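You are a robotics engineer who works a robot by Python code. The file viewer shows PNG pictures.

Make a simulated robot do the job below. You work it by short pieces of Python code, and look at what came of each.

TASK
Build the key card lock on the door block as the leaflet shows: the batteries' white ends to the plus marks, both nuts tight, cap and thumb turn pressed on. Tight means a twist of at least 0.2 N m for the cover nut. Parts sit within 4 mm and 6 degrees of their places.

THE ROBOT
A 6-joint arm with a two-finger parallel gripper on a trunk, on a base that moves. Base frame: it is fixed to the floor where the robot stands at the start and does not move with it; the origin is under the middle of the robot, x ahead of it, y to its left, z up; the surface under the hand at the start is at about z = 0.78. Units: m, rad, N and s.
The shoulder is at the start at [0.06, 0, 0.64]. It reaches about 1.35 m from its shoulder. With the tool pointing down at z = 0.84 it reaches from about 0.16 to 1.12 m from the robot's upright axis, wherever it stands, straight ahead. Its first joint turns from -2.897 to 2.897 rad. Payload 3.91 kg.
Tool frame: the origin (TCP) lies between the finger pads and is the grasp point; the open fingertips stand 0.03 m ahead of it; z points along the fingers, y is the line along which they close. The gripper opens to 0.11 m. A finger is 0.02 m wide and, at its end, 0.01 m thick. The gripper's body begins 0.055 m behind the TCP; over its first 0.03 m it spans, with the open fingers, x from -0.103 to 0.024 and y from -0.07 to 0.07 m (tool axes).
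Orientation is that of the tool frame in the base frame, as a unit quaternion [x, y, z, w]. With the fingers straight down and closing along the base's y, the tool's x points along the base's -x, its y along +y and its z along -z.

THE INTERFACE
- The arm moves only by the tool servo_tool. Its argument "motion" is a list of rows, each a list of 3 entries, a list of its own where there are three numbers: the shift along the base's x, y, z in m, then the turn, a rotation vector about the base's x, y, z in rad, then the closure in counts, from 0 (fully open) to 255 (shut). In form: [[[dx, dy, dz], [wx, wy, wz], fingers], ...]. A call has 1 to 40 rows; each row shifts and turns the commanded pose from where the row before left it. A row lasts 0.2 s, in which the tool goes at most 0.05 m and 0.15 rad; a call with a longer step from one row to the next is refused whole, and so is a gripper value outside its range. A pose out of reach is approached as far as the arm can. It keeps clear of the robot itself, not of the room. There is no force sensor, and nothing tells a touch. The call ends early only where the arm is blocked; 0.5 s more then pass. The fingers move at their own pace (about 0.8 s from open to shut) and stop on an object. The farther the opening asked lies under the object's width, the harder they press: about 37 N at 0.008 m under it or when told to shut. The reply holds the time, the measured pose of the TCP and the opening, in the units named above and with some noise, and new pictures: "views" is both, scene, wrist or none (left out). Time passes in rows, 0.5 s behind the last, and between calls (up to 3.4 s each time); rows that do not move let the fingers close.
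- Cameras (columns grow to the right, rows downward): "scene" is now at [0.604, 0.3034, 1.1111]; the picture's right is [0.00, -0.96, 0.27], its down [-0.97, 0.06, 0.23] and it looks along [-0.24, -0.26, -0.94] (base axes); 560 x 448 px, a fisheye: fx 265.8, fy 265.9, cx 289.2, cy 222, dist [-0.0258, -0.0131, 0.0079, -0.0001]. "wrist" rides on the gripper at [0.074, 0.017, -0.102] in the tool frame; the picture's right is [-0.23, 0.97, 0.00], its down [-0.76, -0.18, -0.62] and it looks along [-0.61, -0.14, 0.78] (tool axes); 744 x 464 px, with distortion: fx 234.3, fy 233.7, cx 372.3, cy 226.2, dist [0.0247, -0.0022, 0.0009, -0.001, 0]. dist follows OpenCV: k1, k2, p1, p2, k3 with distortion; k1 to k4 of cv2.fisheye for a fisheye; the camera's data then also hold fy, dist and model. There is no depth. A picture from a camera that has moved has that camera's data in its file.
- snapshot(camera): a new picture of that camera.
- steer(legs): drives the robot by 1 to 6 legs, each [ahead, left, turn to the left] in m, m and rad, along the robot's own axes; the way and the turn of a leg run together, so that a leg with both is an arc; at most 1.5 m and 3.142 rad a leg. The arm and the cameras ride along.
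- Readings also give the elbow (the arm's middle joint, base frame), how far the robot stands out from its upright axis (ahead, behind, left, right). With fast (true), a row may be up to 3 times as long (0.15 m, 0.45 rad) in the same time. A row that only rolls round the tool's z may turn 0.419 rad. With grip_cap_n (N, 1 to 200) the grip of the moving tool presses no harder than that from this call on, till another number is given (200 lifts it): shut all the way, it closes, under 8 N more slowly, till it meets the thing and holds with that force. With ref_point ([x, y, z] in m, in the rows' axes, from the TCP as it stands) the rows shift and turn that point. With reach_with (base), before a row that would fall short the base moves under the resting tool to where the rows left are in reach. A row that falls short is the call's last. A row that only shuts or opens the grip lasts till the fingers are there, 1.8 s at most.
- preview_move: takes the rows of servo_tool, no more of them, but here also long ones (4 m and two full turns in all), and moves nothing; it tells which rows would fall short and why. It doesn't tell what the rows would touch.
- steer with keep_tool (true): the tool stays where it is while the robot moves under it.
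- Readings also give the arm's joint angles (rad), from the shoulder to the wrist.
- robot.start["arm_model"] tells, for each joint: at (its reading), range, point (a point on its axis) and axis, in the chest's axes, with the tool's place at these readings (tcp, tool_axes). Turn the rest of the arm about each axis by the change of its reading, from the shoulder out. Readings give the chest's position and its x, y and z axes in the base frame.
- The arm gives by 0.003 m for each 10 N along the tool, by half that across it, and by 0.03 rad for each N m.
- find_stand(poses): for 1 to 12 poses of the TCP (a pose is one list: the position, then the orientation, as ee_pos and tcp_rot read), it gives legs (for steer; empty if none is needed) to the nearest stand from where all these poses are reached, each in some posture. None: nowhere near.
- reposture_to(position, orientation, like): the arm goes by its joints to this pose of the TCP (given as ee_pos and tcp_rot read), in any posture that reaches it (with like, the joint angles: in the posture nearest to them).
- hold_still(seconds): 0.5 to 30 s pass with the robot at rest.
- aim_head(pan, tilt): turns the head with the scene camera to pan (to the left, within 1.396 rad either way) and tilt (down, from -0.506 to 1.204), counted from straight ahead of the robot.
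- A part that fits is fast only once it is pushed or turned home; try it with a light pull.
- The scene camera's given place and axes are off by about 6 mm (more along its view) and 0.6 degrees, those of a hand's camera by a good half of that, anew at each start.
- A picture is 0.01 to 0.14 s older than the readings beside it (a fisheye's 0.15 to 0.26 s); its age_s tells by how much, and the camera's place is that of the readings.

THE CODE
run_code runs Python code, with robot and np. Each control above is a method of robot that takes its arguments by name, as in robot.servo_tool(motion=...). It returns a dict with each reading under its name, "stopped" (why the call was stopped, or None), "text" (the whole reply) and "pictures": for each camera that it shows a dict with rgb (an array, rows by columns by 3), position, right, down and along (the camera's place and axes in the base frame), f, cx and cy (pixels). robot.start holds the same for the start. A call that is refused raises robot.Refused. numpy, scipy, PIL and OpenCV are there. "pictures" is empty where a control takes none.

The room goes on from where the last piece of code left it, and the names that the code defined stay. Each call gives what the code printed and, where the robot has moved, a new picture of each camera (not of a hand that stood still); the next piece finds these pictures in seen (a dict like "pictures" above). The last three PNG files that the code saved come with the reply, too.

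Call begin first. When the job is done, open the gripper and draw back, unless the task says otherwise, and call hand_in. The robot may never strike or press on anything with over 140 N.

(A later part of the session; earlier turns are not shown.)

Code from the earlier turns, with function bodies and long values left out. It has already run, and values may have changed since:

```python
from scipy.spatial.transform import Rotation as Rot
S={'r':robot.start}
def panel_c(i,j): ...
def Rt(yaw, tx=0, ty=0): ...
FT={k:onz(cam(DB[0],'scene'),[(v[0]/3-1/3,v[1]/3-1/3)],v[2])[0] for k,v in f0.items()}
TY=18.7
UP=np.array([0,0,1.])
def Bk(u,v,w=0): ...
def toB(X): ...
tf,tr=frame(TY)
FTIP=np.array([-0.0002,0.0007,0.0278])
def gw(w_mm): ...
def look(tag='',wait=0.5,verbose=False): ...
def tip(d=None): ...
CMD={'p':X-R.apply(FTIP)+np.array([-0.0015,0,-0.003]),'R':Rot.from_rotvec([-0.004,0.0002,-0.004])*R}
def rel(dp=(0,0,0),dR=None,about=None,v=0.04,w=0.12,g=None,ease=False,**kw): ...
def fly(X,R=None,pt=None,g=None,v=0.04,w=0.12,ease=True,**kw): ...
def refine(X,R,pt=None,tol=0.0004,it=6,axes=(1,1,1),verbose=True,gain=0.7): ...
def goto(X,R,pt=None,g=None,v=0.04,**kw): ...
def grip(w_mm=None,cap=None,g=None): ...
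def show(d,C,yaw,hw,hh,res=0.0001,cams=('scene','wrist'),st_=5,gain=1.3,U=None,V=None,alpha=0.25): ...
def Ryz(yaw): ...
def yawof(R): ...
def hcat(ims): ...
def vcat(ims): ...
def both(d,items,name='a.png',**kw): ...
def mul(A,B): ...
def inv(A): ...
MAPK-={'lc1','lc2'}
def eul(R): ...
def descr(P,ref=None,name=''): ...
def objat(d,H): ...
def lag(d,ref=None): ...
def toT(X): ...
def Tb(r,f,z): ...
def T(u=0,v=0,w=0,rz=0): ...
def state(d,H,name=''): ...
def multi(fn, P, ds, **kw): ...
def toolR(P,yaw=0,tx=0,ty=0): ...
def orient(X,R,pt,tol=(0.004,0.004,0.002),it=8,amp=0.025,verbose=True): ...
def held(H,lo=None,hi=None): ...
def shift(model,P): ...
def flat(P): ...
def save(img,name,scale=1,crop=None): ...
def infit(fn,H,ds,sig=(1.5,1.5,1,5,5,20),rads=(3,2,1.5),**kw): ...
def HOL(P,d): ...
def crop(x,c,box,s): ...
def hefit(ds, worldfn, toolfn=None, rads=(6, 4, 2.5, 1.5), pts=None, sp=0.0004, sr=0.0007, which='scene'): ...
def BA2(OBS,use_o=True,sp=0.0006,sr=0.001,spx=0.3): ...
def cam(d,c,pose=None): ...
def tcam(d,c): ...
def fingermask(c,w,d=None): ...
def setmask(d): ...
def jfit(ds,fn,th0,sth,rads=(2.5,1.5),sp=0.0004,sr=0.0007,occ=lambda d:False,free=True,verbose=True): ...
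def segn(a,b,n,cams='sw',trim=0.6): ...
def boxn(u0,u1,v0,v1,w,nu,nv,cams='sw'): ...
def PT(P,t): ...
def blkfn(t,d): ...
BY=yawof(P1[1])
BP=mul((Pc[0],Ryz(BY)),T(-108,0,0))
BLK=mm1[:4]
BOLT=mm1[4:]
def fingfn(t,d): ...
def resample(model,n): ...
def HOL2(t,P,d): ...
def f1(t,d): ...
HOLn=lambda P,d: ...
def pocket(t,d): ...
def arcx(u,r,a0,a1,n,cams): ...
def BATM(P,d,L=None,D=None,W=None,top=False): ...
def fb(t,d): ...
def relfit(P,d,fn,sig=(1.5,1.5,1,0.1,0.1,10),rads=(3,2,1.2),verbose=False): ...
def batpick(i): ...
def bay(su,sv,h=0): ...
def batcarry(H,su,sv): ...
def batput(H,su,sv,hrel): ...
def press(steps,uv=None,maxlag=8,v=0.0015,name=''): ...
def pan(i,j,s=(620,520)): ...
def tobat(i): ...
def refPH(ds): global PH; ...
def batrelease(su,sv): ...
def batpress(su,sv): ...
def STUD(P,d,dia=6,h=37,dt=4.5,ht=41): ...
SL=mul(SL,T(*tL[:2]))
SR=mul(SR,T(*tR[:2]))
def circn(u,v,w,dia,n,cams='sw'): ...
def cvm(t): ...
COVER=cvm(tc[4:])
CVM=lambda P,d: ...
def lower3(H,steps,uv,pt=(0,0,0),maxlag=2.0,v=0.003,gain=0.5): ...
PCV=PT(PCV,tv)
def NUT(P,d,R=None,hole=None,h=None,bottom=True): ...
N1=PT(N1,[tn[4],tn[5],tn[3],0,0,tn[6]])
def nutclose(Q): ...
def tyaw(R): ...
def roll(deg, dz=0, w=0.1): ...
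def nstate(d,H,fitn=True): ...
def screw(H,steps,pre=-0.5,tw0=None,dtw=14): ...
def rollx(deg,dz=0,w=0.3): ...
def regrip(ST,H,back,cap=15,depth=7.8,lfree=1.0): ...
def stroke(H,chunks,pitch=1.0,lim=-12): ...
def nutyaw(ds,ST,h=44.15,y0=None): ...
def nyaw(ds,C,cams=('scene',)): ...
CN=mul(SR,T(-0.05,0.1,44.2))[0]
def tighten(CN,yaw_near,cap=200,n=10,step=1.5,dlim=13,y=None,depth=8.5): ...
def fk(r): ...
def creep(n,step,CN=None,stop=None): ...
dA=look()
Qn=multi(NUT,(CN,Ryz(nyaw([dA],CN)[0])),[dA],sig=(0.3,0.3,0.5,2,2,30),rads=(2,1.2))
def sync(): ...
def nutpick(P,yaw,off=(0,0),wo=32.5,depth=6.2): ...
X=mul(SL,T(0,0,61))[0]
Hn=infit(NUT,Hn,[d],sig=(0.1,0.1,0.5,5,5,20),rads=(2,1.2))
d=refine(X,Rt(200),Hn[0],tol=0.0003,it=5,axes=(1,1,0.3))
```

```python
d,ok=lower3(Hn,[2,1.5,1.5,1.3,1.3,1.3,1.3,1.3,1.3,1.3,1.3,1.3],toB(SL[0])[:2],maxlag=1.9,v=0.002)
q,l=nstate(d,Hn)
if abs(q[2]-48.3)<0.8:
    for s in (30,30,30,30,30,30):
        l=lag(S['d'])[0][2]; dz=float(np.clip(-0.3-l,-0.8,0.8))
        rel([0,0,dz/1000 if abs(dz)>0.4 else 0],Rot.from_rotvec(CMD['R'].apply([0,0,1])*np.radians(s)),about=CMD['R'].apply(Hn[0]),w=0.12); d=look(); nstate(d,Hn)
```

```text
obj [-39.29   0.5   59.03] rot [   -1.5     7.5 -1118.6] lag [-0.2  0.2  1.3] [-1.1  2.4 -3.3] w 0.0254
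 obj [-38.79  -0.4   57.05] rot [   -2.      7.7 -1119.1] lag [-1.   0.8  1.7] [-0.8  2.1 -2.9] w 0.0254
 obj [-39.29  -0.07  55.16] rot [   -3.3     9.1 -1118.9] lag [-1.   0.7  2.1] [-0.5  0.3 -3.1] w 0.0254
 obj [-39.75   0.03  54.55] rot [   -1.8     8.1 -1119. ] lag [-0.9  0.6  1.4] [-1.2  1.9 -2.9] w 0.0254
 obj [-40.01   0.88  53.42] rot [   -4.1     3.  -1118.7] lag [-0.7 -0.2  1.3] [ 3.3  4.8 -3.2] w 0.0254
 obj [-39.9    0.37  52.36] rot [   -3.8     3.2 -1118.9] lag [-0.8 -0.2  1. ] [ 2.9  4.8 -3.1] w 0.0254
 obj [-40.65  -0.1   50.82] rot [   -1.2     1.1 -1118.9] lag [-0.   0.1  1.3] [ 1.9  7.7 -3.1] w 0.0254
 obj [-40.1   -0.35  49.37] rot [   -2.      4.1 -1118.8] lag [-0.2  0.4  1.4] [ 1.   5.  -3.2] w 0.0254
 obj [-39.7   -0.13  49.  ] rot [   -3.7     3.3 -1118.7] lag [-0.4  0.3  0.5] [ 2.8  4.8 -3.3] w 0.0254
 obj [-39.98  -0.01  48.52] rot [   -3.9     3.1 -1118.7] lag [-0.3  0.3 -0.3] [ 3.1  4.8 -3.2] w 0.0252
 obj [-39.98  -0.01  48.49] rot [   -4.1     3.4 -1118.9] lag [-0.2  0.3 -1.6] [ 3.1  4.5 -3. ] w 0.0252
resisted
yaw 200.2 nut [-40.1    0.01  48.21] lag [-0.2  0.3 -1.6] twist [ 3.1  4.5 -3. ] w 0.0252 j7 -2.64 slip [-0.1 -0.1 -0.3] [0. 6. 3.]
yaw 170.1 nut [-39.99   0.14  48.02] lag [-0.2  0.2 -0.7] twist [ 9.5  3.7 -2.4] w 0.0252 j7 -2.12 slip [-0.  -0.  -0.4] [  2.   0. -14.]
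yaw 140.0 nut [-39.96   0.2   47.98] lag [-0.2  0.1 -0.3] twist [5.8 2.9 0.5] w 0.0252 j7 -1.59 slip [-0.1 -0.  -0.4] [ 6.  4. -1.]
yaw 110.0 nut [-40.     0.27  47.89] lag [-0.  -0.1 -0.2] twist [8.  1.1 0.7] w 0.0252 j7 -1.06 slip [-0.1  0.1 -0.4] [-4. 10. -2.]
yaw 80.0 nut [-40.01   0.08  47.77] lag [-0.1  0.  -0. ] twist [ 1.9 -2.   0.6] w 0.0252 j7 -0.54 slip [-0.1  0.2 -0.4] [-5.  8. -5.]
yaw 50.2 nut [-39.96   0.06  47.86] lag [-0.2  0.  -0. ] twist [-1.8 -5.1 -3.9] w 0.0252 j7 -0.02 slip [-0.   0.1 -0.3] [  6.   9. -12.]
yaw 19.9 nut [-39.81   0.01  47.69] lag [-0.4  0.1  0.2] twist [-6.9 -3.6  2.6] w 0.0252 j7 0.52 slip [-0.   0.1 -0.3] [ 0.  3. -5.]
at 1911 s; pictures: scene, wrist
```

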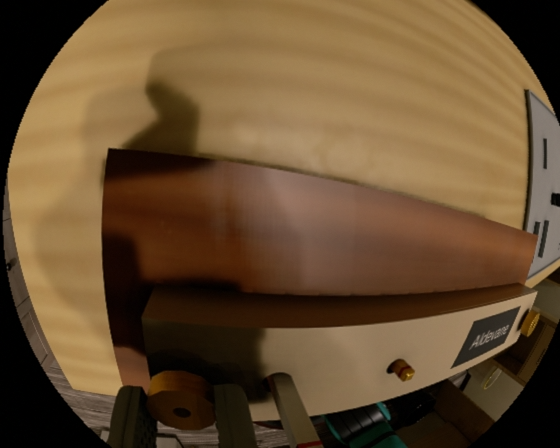

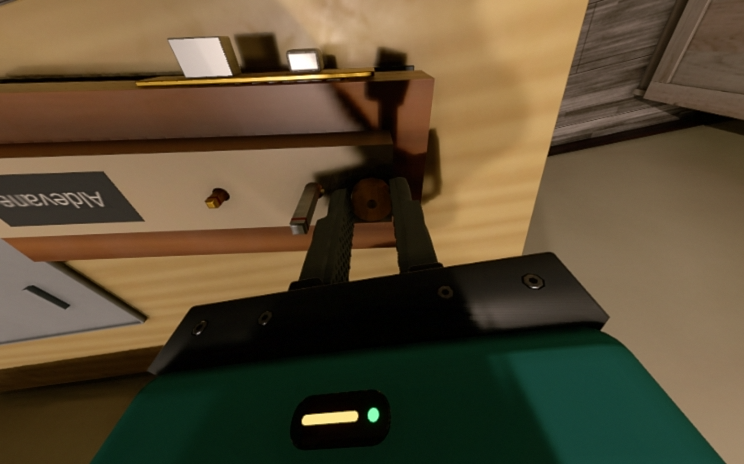

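```python
def regrip(ST,H,back,cap=15,depth=7.8,lfree=1.3,recentre=False):
    d=S['d']; Q=objat(d,H); l=lag(d)[0][2]
    if abs(lfree-l)>0.9: rel([0,0,(lfree-l)/1000*0.8],v=0.002)
    grip(32.5); held(None); C=mul(ST,T(-0.05,0.1,toB(Q[0])[2]))[0]
    if recentre: d=refine(C-UP*depth/1000,CMD['R'],tol=0.0006,it=3,verbose=False)
    rollx(-back); d=look()
    Q=multi(NUT,(C,Ryz(yawof(Q[1]))),[d],sig=(0.3,0.3,1,2,2,30),rads=(3,2,1.2),verbose=False)
    d=refine(Q[0]-UP*depth/1000,CMD['R'],tol=0.0006,it=3,verbose=False)
    w=grip(g=255,cap=cap); d=look(); H=mul(inv(d['pose']),Q); held(H,(-14,-14,-15),(14,14,1))
    print('regrip: nut top %.2f'%toB(Q[0])[2],'xy',toB(Q[0])[:2].round(2),'nut yaw',nyaw([d],Q[0])[0],'tool-15 %.1f'%((tyaw(d['pose'][1])-15)%30),'w',w,'H',((H[0]-FTIP)*1000).round(1))
    return H,d
def stroke(H,chunks):
    for s in chunks:
        rollx(s,0,w=0.15); d=look(); q,l=nstate(d,H)
        if d['r']['grip_width']>0.0260: print('slip'); return d,q,False
    return d,q,True
TOT=180
for k in range(4):
    Hn,d=regrip(SL,Hn,180 if k==0 else 300,recentre=k==0); d,q,ok=stroke(Hn,[150,150] if k<3 else [150,90]); TOT+=300 if k<3 else 240
    if not ok or q[2]<44.5: break
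print(TOT)
```

```text
regrip: nut top 47.72 xy [-40.09   0.06] nut yaw 5.0 tool-15 4.9 w 0.0255 H [ 0.1 -0.2 -7.3]
yaw 50.2 nut [-40.1    0.05  47.3 ] lag [-0.1  0.3  1.6] twist [ 0.7 -1.1 -4. ] w 0.0255 j7 -0.02 slip [-0.1 -0.3 -0. ] [ -6.  -8. -18.]
yaw -100.0 nut [-40.21   0.01  46.85] lag [-0.2  0.8  1.9] twist [ 1.9  7.  -0.1] w 0.0255 j7 2.61 slip [-0.  -0.1 -0.2] [-1. -1.  3.]
regrip: nut top 46.79 xy [-40.06   0.12] nut yaw 5.4 tool-15 5.0 w 0.0258 H [-0.1 -0.2 -8.5]
yaw 50.3 nut [-40.04   0.05  46.49] lag [-0.5  0.5  1.3] twist [ 0.9  0.2 -5.4] w 0.0258 j7 -0.02 slip [-0.2 -0.   0. ] [ -5.   2. -23.]
yaw -99.7 nut [-40.21  -0.    46.04] lag [-0.3  0.8  1.6] twist [-3.9 11.7 -4.9] w 0.0258 j7 2.61 slip [-0.1 -0.1 -0.1] [-2. -3.  5.]
regrip: nut top 46.06 xy [-40.08   0.02] nut yaw 5.5 tool-15 5.3 w 0.0255 H [-0.6 -0.2 -7.7]
yaw 50.1 nut [-40.02   0.09  45.66] lag [-0.8  0.8  1.3] twist [ 3.5  0.  -2.3] w 0.0255 j7 -0.02 slip [-0.2  0.1 -0. ] [ -2.   3. -18.]
yaw -99.6 nut [-40.25  -0.03  45.18] lag [0.  0.7 1.8] twist [-2.7  6.5 -7.6] w 0.0255 j7 2.60 slip [-0.2 -0.2 -0. ] [-1. -3.  5.]
regrip: nut top 45.20 xy [-40.06   0.08] nut yaw 8.8 tool-15 5.4 w 0.0253 H [ 0.1 -0.1 -6.7]
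yaw 50.3 nut [-40.03   0.06  44.79] lag [-0.3  0.4  1.2] twist [ 0.3  0.4 -4.7] w 0.0254 j7 -0.02 slip [ 0.   0.1 -0. ] [ 5.  5. -9.]
yaw -39.5 nut [-39.98   0.08  44.34] lag [-0.7  0.5  1.5] twist [-6.1  6.3 -7.9] w 0.0254 j7 1.55 slip [-0.1  0.1 -0.1] [ 4.  5. -2.]
1320
at 2010 s; pictures: scene, wrist
```

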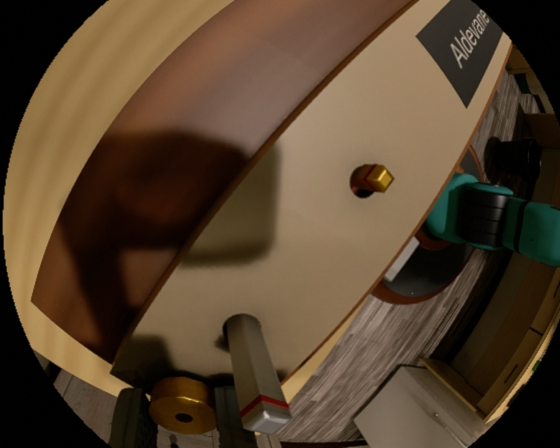

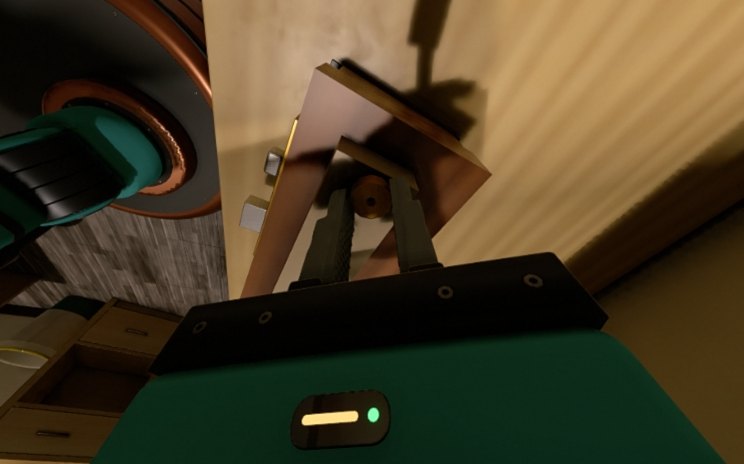

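```python
Hn,d=regrip(SL,Hn,240,cap=200,depth=8.5)
CL=mul(SL,T(-0.15,0.08,44.3))[0]
def run(n,step,stop=None,wmax=0.0260):
    out=[]
    for i in range(n):
        rollx(step); d=look(wait=0.5); t=float(lag(d)[1][2]); out.append((tyaw(d['pose'][1]),t,d['r']['grip_width'],toB(tip(d))[2]))
        if stop is not None and (t<stop or d['r']['grip_width']>wmax): break
    o=np.array(out)
    for k in range(0,len(o),10): print('yaw %.0f'%o[k,0],o[k:k+10,1].round(1),'mean %.1f'%o[k:k+10,1].mean(),'w',o[k:k+10,2].max(),'z %.2f'%o[k:k+10,3].mean())
    return o
oL1=run(50,3.1,stop=-22); nstate(S['d'],Hn)
```

```text
regrip: nut top 44.53 xy [-40.03   0.06] nut yaw 5.3 tool-15 5.2 w 0.0253 H [-0.5 -0.1 -8.2]
yaw 197 [ -5.8  -7.3  -8.9 -10.5 -12.6 -10.6  -6.7  -8.1 -10.5 -11.9] mean -9.3 w 0.0253 z 36.33
yaw 166 [-10.2 -12.  -10.4  -5.8  -8.7 -11.1 -12.9 -11.7 -14.   -8.2] mean -10.5 w 0.0253 z 36.25
yaw 135 [ -9.9 -12.1 -13.6 -10.9  -6.2  -8.   -9.3 -10.6 -12.8 -12.1] mean -10.5 w 0.0253 z 36.23
yaw 105 [-13.2 -12.3 -14.7  -6.6 -10.  -11.9  -9.4 -11.5  -8.1 -10.7] mean -10.8 w 0.0253 z 36.14
yaw 73 [ -9.7 -11.3 -10.4 -10.2 -12.9  -6.8 -12.9  -9.1 -12.2  -7.3] mean -10.3 w 0.0253 z 36.16
yaw 45.4 nut [-40.05   0.11  44.25] lag [-0.6 -0.1  1.5] twist [-1.  -3.9 -7.3] w 0.0253 j7 0.07 slip [ 0.2 -0.  -0.1] [  8.  -6. -26.]
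at 2074 s; pictures: scene, wrist
```

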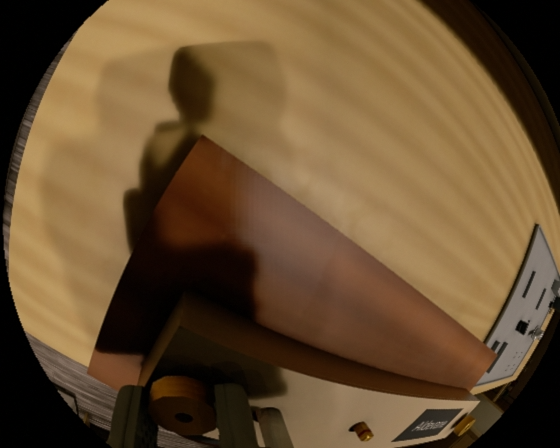

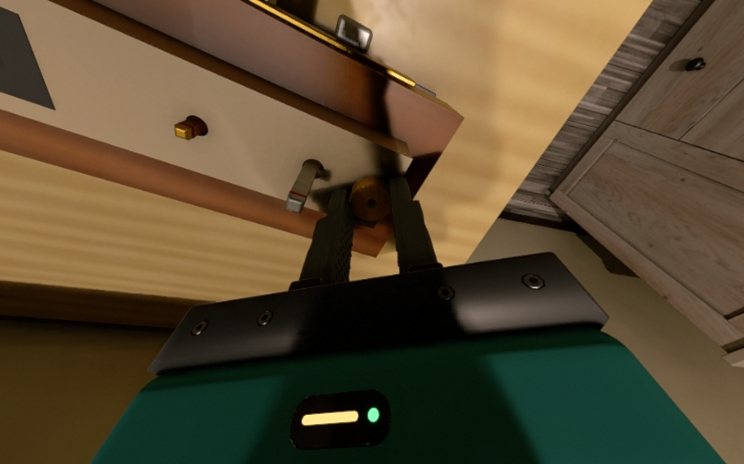

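```python
oL2=run(44,3.1,stop=-24); nstate(S['d'],Hn); print(nyaw([S['d']],CL),(tyaw(S['d']['pose'][1])-15)%30)
```

```text
yaw 43 [-13.3  -8.4 -11.3 -14.9 -11.5 -14.1  -9.6 -13.6  -8.8 -12. ] mean -11.7 w 0.0253 z 36.14
yaw 11 [-10.1 -14.  -10.4 -15.1 -11.  -13.9  -9.6 -14.3 -11.8 -16.2] mean -12.7 w 0.0253 z 36.06
yaw -19 [-14.3 -12.8 -18.   -8.7 -14.4 -13.2 -14.3 -14.4 -14.4 -14. ] mean -13.9 w 0.0253 z 35.97
yaw -50 [-13.8 -19.4 -15.1 -16.4 -17.2 -20.4 -14.2 -13.9 -15.4 -14.6] mean -16.0 w 0.0259 z 36.12
yaw -81 [-13.5 -13.3 -11.6 -16.8] mean -13.8 w 0.0259 z 36.50
yaw -90.4 nut [-40.21  -0.04  44.07] lag [ 0.6 -0.1  1.1] twist [ -8.6   8.2 -16.8] w 0.0255 j7 2.44 slip [-0.3 -0.4 -0.7] [  2.   0. -88.]
(np.float64(9.5), 0.13) 14.56220295688874
at 2121 s; pictures: scene, wrist
```

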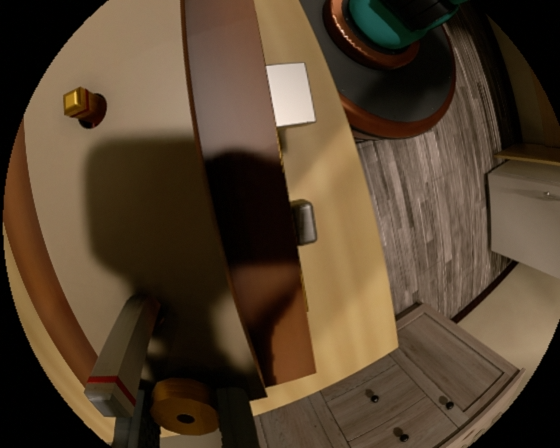

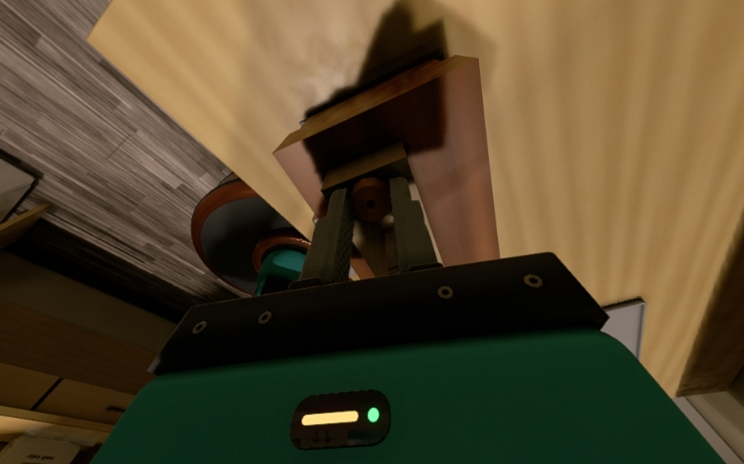

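```python
def nutcheck(C):
    rel([0,0,0.02],v=0.008); dA=look(); rollx(-45); dB=look(); ys=[nyaw([x],C) for x in (dA,dB)]; y=nyaw([dA,dB],C)[0]
    Q=multi(NUT,(C,Ryz(y)),[dA,dB],sig=(0.3,0.3,0.5,5,5,30),rads=(2,1.2),verbose=False); print('nut yaw',ys,y,'at',toB(Q[0]).round(2),'tilt',eul(Ryz(y).inv()*Q[1])[:2]); return y
def tight2(C,y,yaw_near,n,step=1.6,depth=8.7):
    ty=y+15; ty+=30*round((yaw_near-ty)/30)
    rollx(tyaw(S['d']['pose'][1])-ty-8); d=goto(C+UP*0.002,CMD['R'],it=1,v=0.008,verbose=False); d=goto(C-UP*depth/1000,CMD['R'],it=3,v=0.004,tol=0.0005,verbose=False)
    o0=run(5,1.6); w=grip(g=255,cap=200); d=look(); print('gripped',w,'free mean %.1f'%o0[:,1].mean()); res=[]
    for i in range(n):
        rollx(step); d=look(); t=float(lag(d)[1][2]); yn=nyaw([d],C)[0]; beh=(yn-(tyaw(d['pose'][1])-15)+5)%30-5; res.append('%.1f(%.0f)'%(o0[:,1].mean()-t,beh))
        if 13<beh<24 and i>4: break
    print('give(nut behind hand, deg):',' '.join(res),'turned',(i+1)*step,'w',d['r']['grip_width']); grip(32.5)
grip(32.5); held(None); yL=nutcheck(CL); tight2(CL,yL,20,20); yL2=nutcheck(CL)
```

```text
nut yaw [(np.float64(8.9), 0.17), (np.float64(8.8), 0.15)] 8.8 at [-40.06   0.07  44.05] tilt [-0.8  0.9]
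yaw 30 [ -9.3 -11.2  -6.7  -8.6 -10.3] mean -9.2 w 0.0325 z 36.64
gripped 0.0251 free mean -9.2
give(nut behind hand, deg): 8.8(0) 7.3(3) 6.3(4) 5.6(2) 5.7(6) 5.4(5) 6.0(6) 6.0(7) 3.6(8) 4.8(7) 5.9(9) 4.9(7) 4.6(10) 5.2(10) 4.4(11) 3.3(11) 11.0(11) 9.3(12) 7.4(13) turned 30.400000000000002 w 0.0258
nut yaw [(np.float64(19.6), 0.09), (np.float64(21.2), 0.13)] 20.6 at [-39.88  -0.02  44.04] tilt [2.7 0.4]
at 2167 s; pictures: scene, wrist
```

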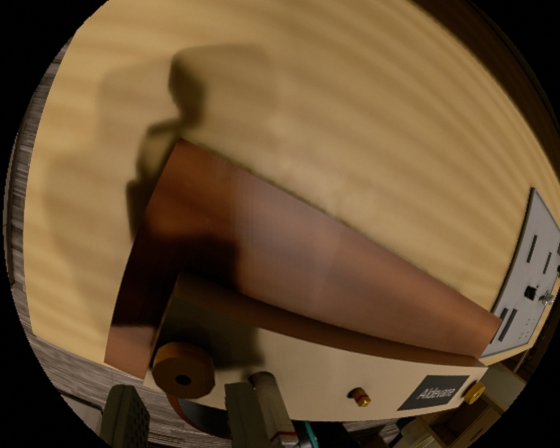

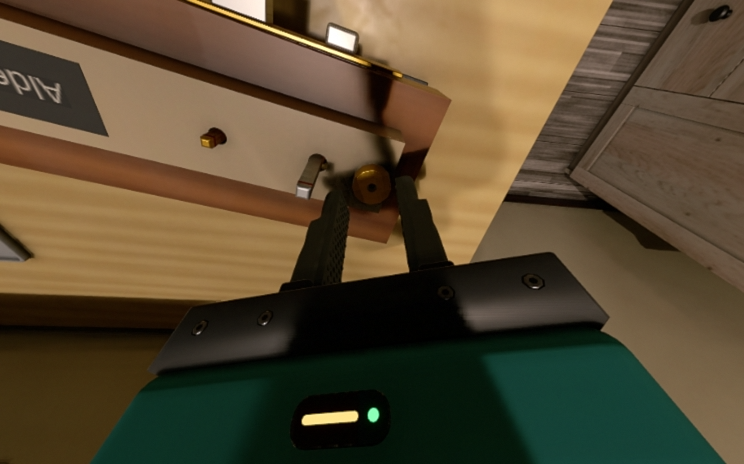

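```python
def tight3(C,y,yaw_near,n=4,turn=14,depth=8.7):
    ty=y+15; ty+=30*round((yaw_near-ty)/30)
    rollx(tyaw(S['d']['pose'][1])-ty-8); d=goto(C+UP*0.002,CMD['R'],it=1,v=0.008,verbose=False); d=goto(C-UP*depth/1000,CMD['R'],it=3,v=0.004,tol=0.0005,verbose=False)
    o0=run(5,1.6); free=o0[:,1].mean(); tot=0
    for k in range(n):
        w=grip(g=255,cap=200); gv=[]
        for s in (turn/2,turn/2):
            rollx(s,w=0.07); r=S['r']; gv.append(free-((CMD['R']*Rot.from_quat(r['tcp_rot']).inv()).as_rotvec()[2]*1000)); d=look(); gv.append(free-lag(d)[1][2])
        grip(32.5); d=look(); d2=look(wait=0); y2=nyaw([d,d2],C)[0]; adv=(y-y2+6)%30-6; y=y2; tot+=adv
        print('pass',k,'give',np.round(gv,1),'nut advanced %.1f'%adv,'nut yaw',y)
        if adv<3: break
        rollx((tyaw(d['pose'][1])-15-y+15)%30-15)
    return y,tot
yL3,tot=tight3(CL,yL2,20); yL3=nutcheck(CL)
```

```text
yaw 12 [ -8.3 -10.   -6.1  -7.7  -9.5] mean -8.3 w 0.0329 z 35.00
pass 0 give [10.3  6.   8.2  3.1] nut advanced 0.9 nut yaw 19.7
nut yaw [(np.float64(18.7), 0.1), (np.float64(19.6), 0.11)] 19.2 at [-39.85  -0.03  44.06] tilt [1.3 0.2]
at 2189 s; pictures: scene, wrist
```

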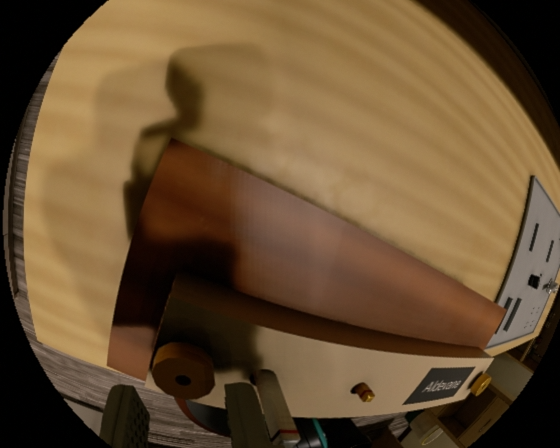

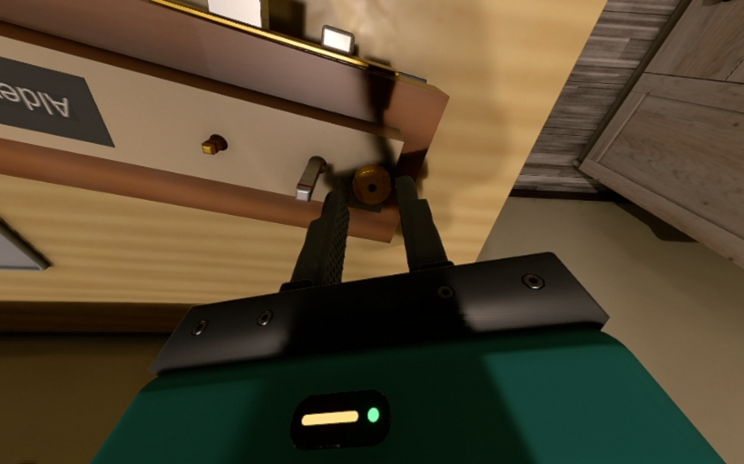

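```python
tight2(CL,yL3,20,22,depth=12.5); yL4=nutcheck(CL)
```

```text
yaw 41 [ -8.2  -9.9 -11.4  -7.4  -9.1] mean -9.2 w 0.0327 z 31.95
gripped 0.0252 free mean -9.2
give(nut behind hand, deg): 8.9(25) 7.3(0) 7.3(24) 7.2(-5) 7.4(-4) 7.5(1) 6.3(1) 5.9(3) 4.1(0) 4.0(8) 7.3(7) 7.3(8) 6.1(11) 4.2(17) turned 22.400000000000002 w 0.0256
nut yaw [(np.float64(9.3), 0.13), (np.float64(8.3), 0.09)] 8.9 at [-39.97   0.03  44.06] tilt [2.1 0.7]
at 2222 s; pictures: scene, wrist
```

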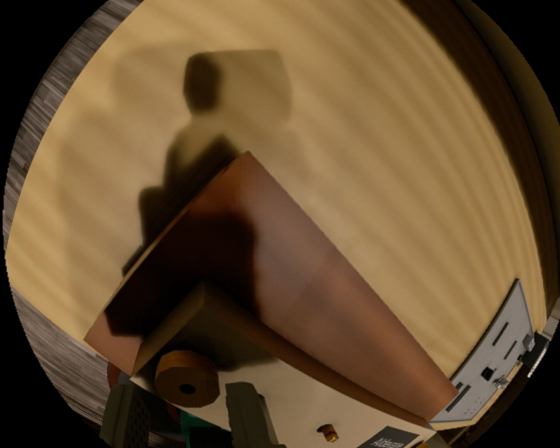

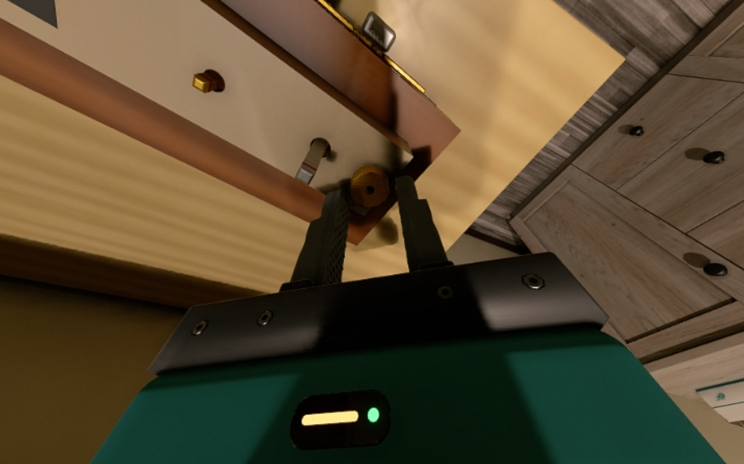

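```python
fly(mul(SL,T(0,0,105))[0]); fly(mul(SR,T(0,0,105))[0],Rt(60)); fly(CN+UP*0.012); d=look()
CN=mul(SR,T(-0.1,0.1,44.15))[0]
goto(CN-UP*0.002,CMD['R'],it=1,v=0.006,verbose=False)
yR=nutcheck(CN); tight2(CN,yR,60,45,depth=12.5); yR2=nutcheck(CN)
```

```text
nut yaw [(np.float64(3.9), 0.14), (np.float64(4.1), 0.14)] 4.0 at [255.67   0.15  44.22] tilt [2.7 1. ]
yaw 56 [-11.4  -7.3  -9.  -10.6  -6.8] mean -9.0 w 0.0329 z 32.17
gripped 0.0253 free mean -9.0
give(nut behind hand, deg): 4.2(-2) 1.6(1) 1.7(2) 2.8(4) 1.1(1) 7.3(3) 5.4(8) 1.6(1) 2.3(3) 2.6(5) 2.9(5) 2.7(2) 3.2(3) 2.6(2) 3.5(2) 0.3(2) 2.2(4) 2.4(10) 3.2(7) 10.5(7) 3.1(3) 9.7(5) 8.0(5) 6.4(11) 4.1(13) 3.5(14) turned 41.6 w 0.0258
nut yaw [(np.float64(3.9), 0.15), (np.float64(3.1), 0.12)] 3.5 at [255.59   0.2   44.11] tilt [1.2 1.4]
at 2286 s; pictures: scene, wrist
```

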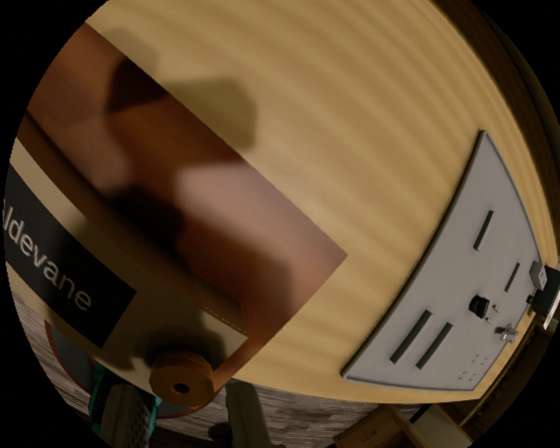

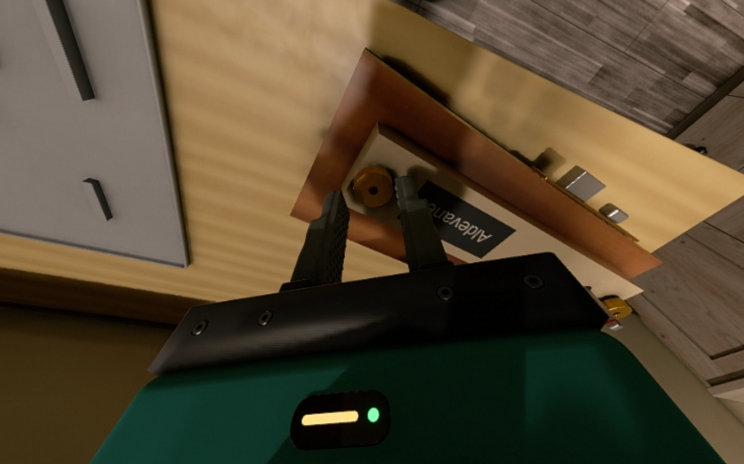

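```python
y=yR2
for k in range(3):
    tight2(CN,y,30,25,depth=12.5); y2=nutcheck(CN); adv=(y-y2+4)%30-4; print('advance',adv); y=y2
    if adv<8: break
yR=y
```

```text
yaw 25 [ -6.6  -8.   -9.9 -11.4  -8. ] mean -8.8 w 0.0329 z 31.57
gripped 0.0253 free mean -8.8
give(nut behind hand, deg): 5.6(-4) 4.9(-3) 4.3(5) 4.6(3) 5.4(3) 6.6(-4) 5.7(4) 7.7(1) 7.3(1) 5.9(6) 7.0(6) 6.4(6) 3.1(8) 7.0(7) 5.8(8) 3.2(9) 10.7(11) 4.0(12) 3.3(13) turned 30.400000000000002 w 0.026
nut yaw [(np.float64(14.7), 0.1), (np.float64(14.9), 0.14)] 14.8 at [255.58   0.17  44.26] tilt [-3.4 -2.6]
advance 18.7
yaw 36 [ -7.9  -9.6 -11.3  -7.   -8.7] mean -8.9 w 0.0332 z 31.40
gripped 0.0251 free mean -8.9
give(nut behind hand, deg): 8.2(9) 7.0(1) 5.9(24) 5.6(0) 5.3(4) 4.5(10) 8.2(11) 8.0(4) 7.4(4) 6.8(5) 6.4(9) 5.1(9) 4.1(10) 4.1(15) turned 22.400000000000002 w 0.0258
nut yaw [(np.float64(4.0), 0.16), (np.float64(5.3), 0.11)] 4.5 at [255.57   0.15  44.13] tilt [0.8 0.8]
advance 10.3
yaw 26 [ -8.1  -9.8 -11.5  -7.4  -9.2] mean -9.2 w 0.0326 z 31.21
gripped 0.0253 free mean -9.2
give(nut behind hand, deg): 9.2(6) 3.2(24) 12.3(-2) 6.2(3) 7.3(5) 5.8(0) 7.0(2) 7.3(5) 7.2(4) 6.8(8) 6.4(6) 6.6(8) 6.0(13) 5.2(12) 5.5(14) turned 24.0 w 0.0258
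nut yaw [(np.float64(23.6), 0.07), (np.float64(24.3), 0.1)] 24.1 at [255.54   0.19  44.18] tilt [-0.7 -0.7]
advance 10.399999999999999
at 2393 s; pictures: scene, wrist
```

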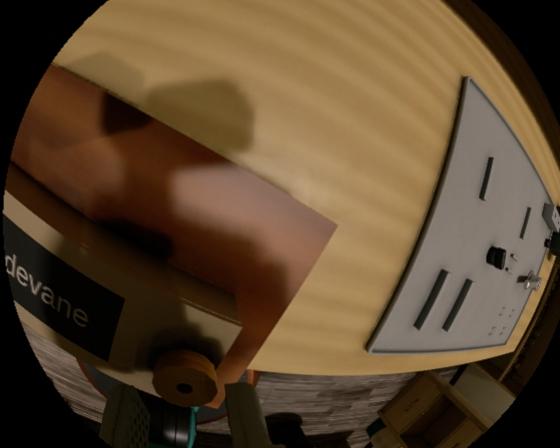

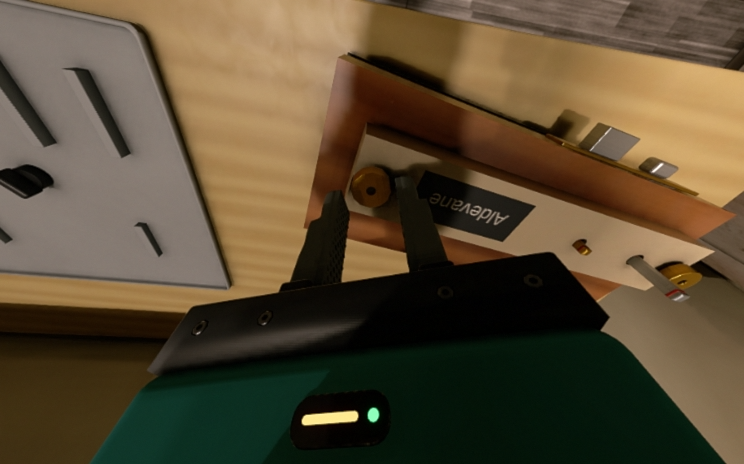

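```python
fly(mul(SR,T(0,0,105))[0]); fly(mul(SL,T(0,0,105))[0],Rt(20)); CL=mul(SL,T(-0.1,0.05,44.1))[0]
goto(CL+UP*0.04,CMD['R'],it=1,v=0.015,verbose=False); goto(CL+UP*0.001,CMD['R'],it=1,v=0.008,verbose=False)
y=nutcheck(CL)
for k in range(2):
    tight2(CL,y,30,25,depth=12.5); y2=nutcheck(CL); adv=(y-y2+4)%30-4; print('advance',adv); y=y2
    if adv<6: break
yL=y
```

```text
nut yaw [(np.float64(7.4), 0.05), (np.float64(9.4), 0.16)] 9.1 at [-39.92   0.02  44.04] tilt [1.1 1.7]
yaw 31 [-10.2 -12.   -7.8  -9.5 -11.4] mean -10.2 w 0.0326 z 31.62
gripped 0.0252 free mean -10.2
give(nut behind hand, deg): 9.2(-3) 8.7(2) 8.1(-0) 5.8(4) 6.3(5) 4.5(7) 5.9(7) 6.5(6) 5.9(24) 5.7(10) 3.9(5) 4.4(10) 5.9(11) 5.5(11) 4.9(12) 5.7(13) turned 25.6 w 0.0259
nut yaw [(np.float64(24.4), 0.11), (np.float64(26.1), 0.09)] 25.2 at [-39.88  -0.06  44.08] tilt [1.9 1.3]
advance 13.899999999999999
yaw 47 [ -7.3  -9.2 -10.8 -12.6  -8.3] mean -9.6 w 0.033 z 30.80
gripped 0.0252 free mean -9.6
give(nut behind hand, deg): 9.7(3) 9.9(4) 9.7(5) 10.1(-1) 6.1(4) 6.6(4) 6.5(4) 6.8(6) 7.0(8) 6.8(7) 6.9(9) 6.6(5) 5.5(13) turned 20.8 w 0.0259
nut yaw [(np.float64(19.1), 0.1), (np.float64(18.2), 0.14)] 18.5 at [-39.95   0.02  44.07] tilt [2. 1.]
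advance 6.699999999999999
at 2480 s; pictures: scene, wrist
```

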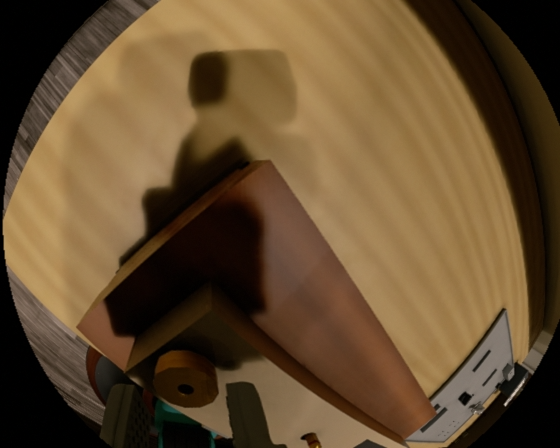

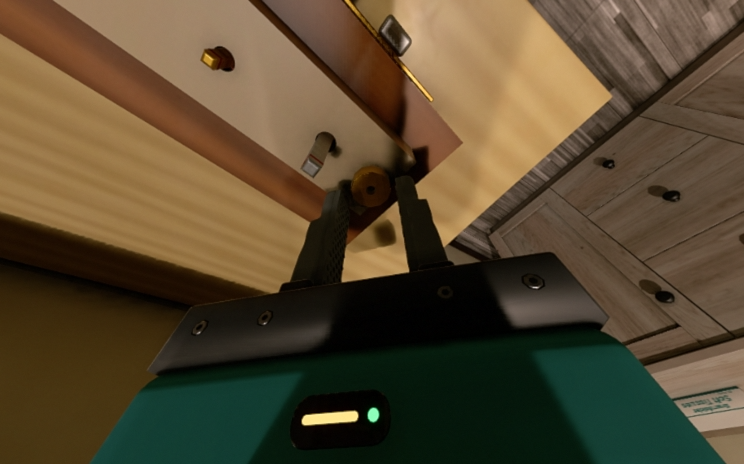

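```python
fly(mul(SL,T(0,0,105))[0]); fly(mul(SR,T(0,0,105))[0],Rt(30))
goto(CN+UP*0.03,CMD['R'],it=1,v=0.015,verbose=False); goto(CN+UP*0.001,CMD['R'],it=1,v=0.008,verbose=False)
y=nutcheck(CN)
for k in range(2):
    tight2(CN,y,30,25,depth=12.5); y2=nutcheck(CN); adv=(y-y2+4)%30-4; print('advance',adv); y=y2
    if adv<7: break
yR=y
```

```text
nut yaw [(np.float64(23.8), 0.13), (np.float64(25.3), 0.14)] 24.5 at [255.59   0.17  44.16] tilt [ 1.6 -0.9]
yaw 46 [-10.1 -12.1  -7.9  -9.4  -8.7] mean -9.6 w 0.0329 z 31.48
gripped 0.0251 free mean -9.6
give(nut behind hand, deg): 6.7(2) 6.0(2) 5.6(3) 6.1(3) 6.4(5) 7.4(5) 7.9(24) turned 11.200000000000001 w 0.0256
nut yaw [(np.float64(17.8), 0.14), (np.float64(19.0), 0.13)] 18.5 at [255.59   0.16  44.16] tilt [-1.  -2.3]
advance 6.0
at 2523 s; pictures: scene, wrist
```

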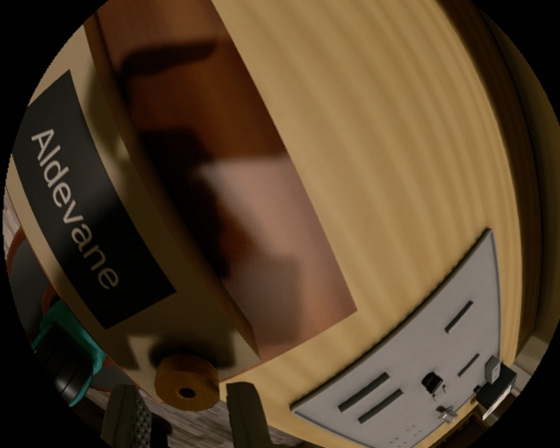

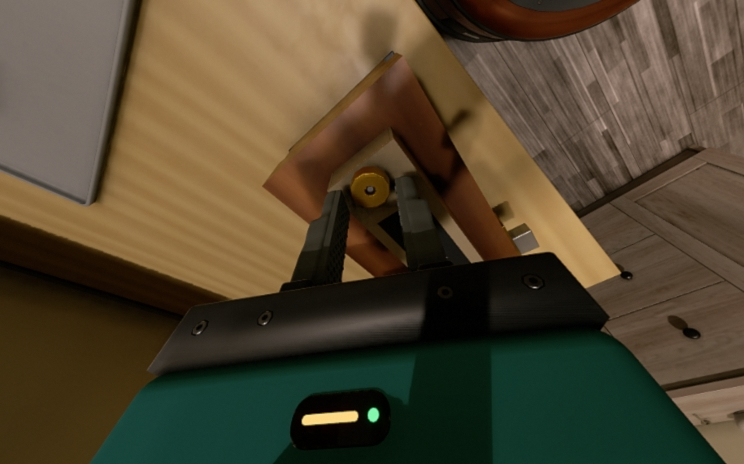

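```python
def tight4(C,y,yaw_near,n=13,step=1.6,depth=12.5):
    ty=y+15; ty+=30*round((yaw_near-ty)/30)
    rollx(tyaw(S['d']['pose'][1])-ty-8); d=goto(C+UP*0.002,CMD['R'],it=1,v=0.008,verbose=False); d=goto(C-UP*depth/1000,CMD['R'],it=3,v=0.004,tol=0.0005,verbose=False)
    o0=run(5,1.6); w=grip(g=255,cap=200); d=look(); res=[]
    for i in range(n):
        rollx(step); d=look(); res.append(round(float(o0[:,1].mean()-lag(d)[1][2]),1))
    print('give',res,'mean %.1f'%np.mean(res),'w',w,d['r']['grip_width']); grip(32.5)
y=yR
for k in range(2):
    tight4(CN,y,30); y2=nutcheck(CN); print('advance',(y-y2+4)%30-4); y=y2
yR=y
fly(mul(SR,T(0,0,105))[0]); V10=[]
for u,v,w,yy in ((90,-60,100,0),(40,-75,90,0),(-10,-60,95,0),(30,30,95,0),(-50,-20,95,-90),(10,10,95,-90),(110,0,95,90)):
    fly(Bk(u,v,100),Rt(BY+yy),g=gw(60)); fly(Bk(u,v,w)); V10.append(look())
tv=jfit(V10,lambda t,d:[(BLK+BOLT,BP),(COVER,PT(PCV,t))],np.zeros(6),[1,1,0.3,3,2,5],rads=(3,2,1.2))
PCV=PT(PCV,tv); descr(PCV,BP,'cover'); CVO=shift(COVER[:4]+COVER[8:],mul(inv(BP),PCV)); STATIC=BOLT+CVO
```

```text
yaw 40 [ -8.9 -10.6  -6.1  -8.   -9.7] mean -8.7 w 0.0326 z 31.94
give [5.8, 6.8, 7.1, 7.6, 8.2, 9.2, 10.8, 7.8, 11.9, 11.4, 13.6, 8.8, 5.7] mean 8.8 w 0.0252 0.0258
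nut yaw [(np.float64(15.6), 0.11), (np.float64(15.4), 0.13)] 15.4 at [255.59   0.2   44.13] tilt [1.5 0.5]
advance 3.0999999999999996
yaw 37 [ -6.1  -7.7  -9.6 -11.4  -6.8] mean -8.3 w 0.0327 z 31.91
give [10.7, 9.3, 15.1, 11.0, 9.4, 14.4, 9.3, 12.9, 10.4, 7.4, 7.4, 6.6, 5.4] mean 9.9 w 0.0252 0.0257
nut yaw [(np.float64(15.2), 0.11), (np.float64(14.0), 0.13)] 14.5 at [255.61   0.19  44.1 ] tilt [1.4 0.7]
advance 0.9000000000000004
t: 2618.3
ee_pos: [0.4615, 0.3632, 0.9932]
tcp_rot: [0.908, 0.42, -0.004, -0.001]
grip_width: 0.0597
joint angles: [-0.737, -0.091, 0.0, 1.806, 0.002, 1.431, 3.011]
elbow: [0.0505, -0.0027, 1.2332]
out of reach, approached as far as the arm can: row 17 (row 17: joint 6 at its end (1 is at the shoulder); short by 0.002 m and 0.087 rad)
joints allow a turn about the tool's z of: [0.0, -5.934]
robot x, y, heading: [-0.0021, 0.004, 0.002]
stands out: [0.548, 0.305, 0.432, 0.305]
chest position: [0.0606, 0.0002, 0.6398]
chest axes: [[1.0, 0.0, -0.0022], [0.0, 1.0, -0.001], [0.0022, 0.001, 1.0]]
head pan, tilt: [-0.274, 0.239]
n 15043 med 0.12 inl 0.96 
 th [-0.02  0.18 -0.1   0.74  0.   -1.41] 
 sd [0.03 0.02 0.03 0.62 0.2  0.12]
 pose dev rms [0.15 0.43 0.24 0.73 0.75 0.54]
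cover pos mm [-0.52 -0.42 29.17] rot mrad [1.  0.1 1.8]
at 2620 s; pictures: scene, wrist
```

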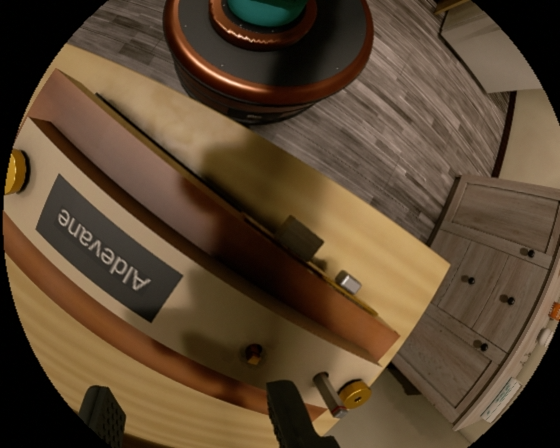

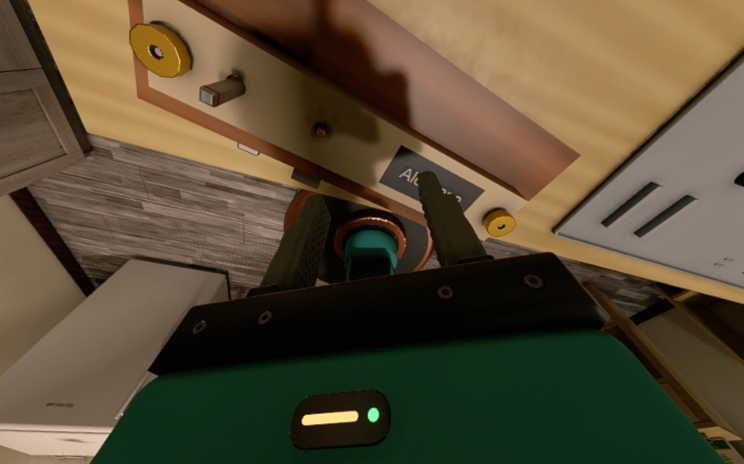

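```python
fly(Bk(40,0,110),Rt(-40)); fly(mul(SL,T(0,0,105))[0],Rt(20),g=gw(32.5)); print(S['r']['joint angles'])
goto(CL+UP*0.04,CMD['R'],it=1,v=0.015,verbose=False); goto(CL+UP*0.001,CMD['R'],it=1,v=0.008,verbose=False)
y=nutcheck(CL)
for k in range(4):
    tight4(CL,y,30); y2=nutcheck(CL); adv=(y-y2+4)%30-4; print('advance',adv); y=y2
    if adv<2.5: break
yL=y
```

```text
[-0.86, -0.026, 0.0, 1.723, 0.003, 1.442, 0.508]
nut yaw [(np.float64(18.4), 0.06), (np.float64(17.9), 0.14)] 18.0 at [-39.95   0.13  43.98] tilt [1.  1.5]
yaw 40 [-6.9 -8.7 -4.2 -5.9 -7.8] mean -6.7 w 0.0325 z 32.05
give [4.3, 3.0, 11.3, 6.5, 7.1, 7.8, 14.2, 9.2, 13.0, 7.9, 10.0, 6.7, 7.2] mean 8.3 w 0.0253 0.0259
nut yaw [(np.float64(14.4), 0.13), (np.float64(16.0), 0.11)] 15.1 at [-39.95   0.1   43.98] tilt [1.7 1.1]
advance 2.9000000000000004
yaw 37 [-5.4 -7.1 -8.8 -4.5 -6.2] mean -6.4 w 0.0328 z 31.37
give [11.1, 10.7, 13.7, 13.8, 11.3, 12.3, 12.2, 10.8, 9.1, 11.5, 7.9, 8.5, 4.6] mean 10.6 w 0.0253 0.0256
nut yaw [(np.float64(15.4), 0.13), (np.float64(15.7), 0.09)] 15.5 at [-39.94   0.12  43.98] tilt [1.  1.5]
advance -0.40000000000000036
at 2709 s; pictures: scene, wrist
```

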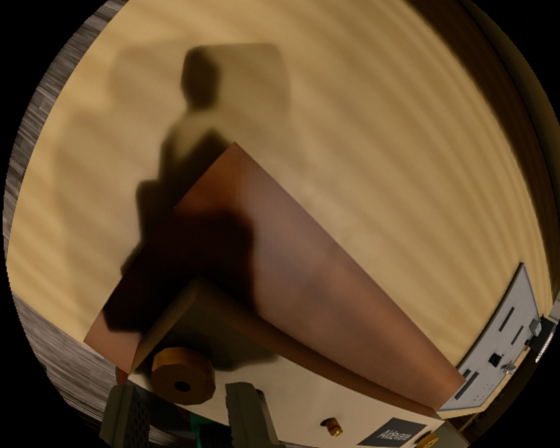

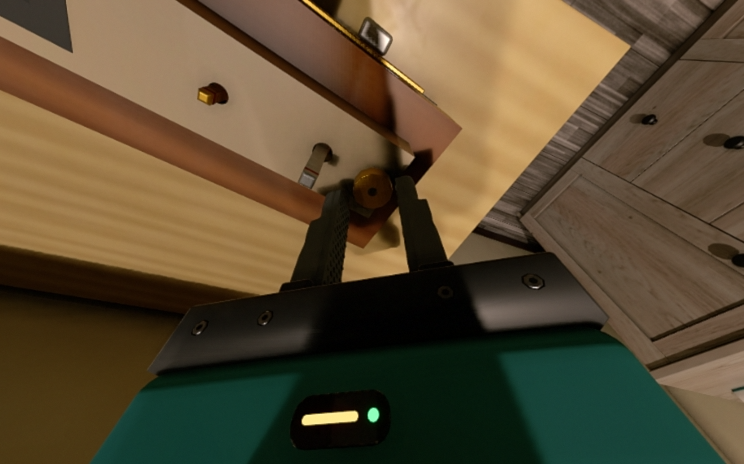

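```python
fly(mul(SL,T(0,0,105))[0]); V10=[]
for u,v,w,yy in ((-10,-60,90,0),(30,25,90,0),(50,-70,80,0),(70,10,75,0),(-50,-15,90,-80),(10,10,90,-80),(0,0,90,0),(90,5,90,80)):
    fly(Bk(toB(tip(S['d']))[0],toB(tip(S['d']))[1],95)); fly(Bk(u,v,95),Rt(BY+yy),g=gw(60)); fly(Bk(u,v,w)); V10.append(look())
fly(Bk(120,5,120)); fly(Tb(0.60,0.58,0.985),Rt(TY+40)); VL=[look()]
for r_,f_,z_,y in ((0.655,0.56,0.86,0),(0.655,0.622,0.86,0),(0.66,0.64,0.88,0),(0.70,0.62,0.90,97),(0.658,0.622,0.85,97)):
    fly(Tb(toT(tip())[0],toT(tip())[1],0.90)); fly(Tb(r_,f_,0.90),Rt(TY+y)); fly(Tb(r_,f_,z_)); VL.append(look())
C=FT['lev']
save(vcat([hcat(show(VL[1],C,TY,0.03,0.03,res=0.0001,cams=('scene',))+show(VL[2],C,TY,0.03,0.03,res=0.0001)),hcat(show(VL[4],C-tr*0.04,TY,0.09,0.03,res=0.0001,cams=('scene',)))]),'a.png')
```

```text
at 2793 s; pictures: scene, wrist, a.png
```

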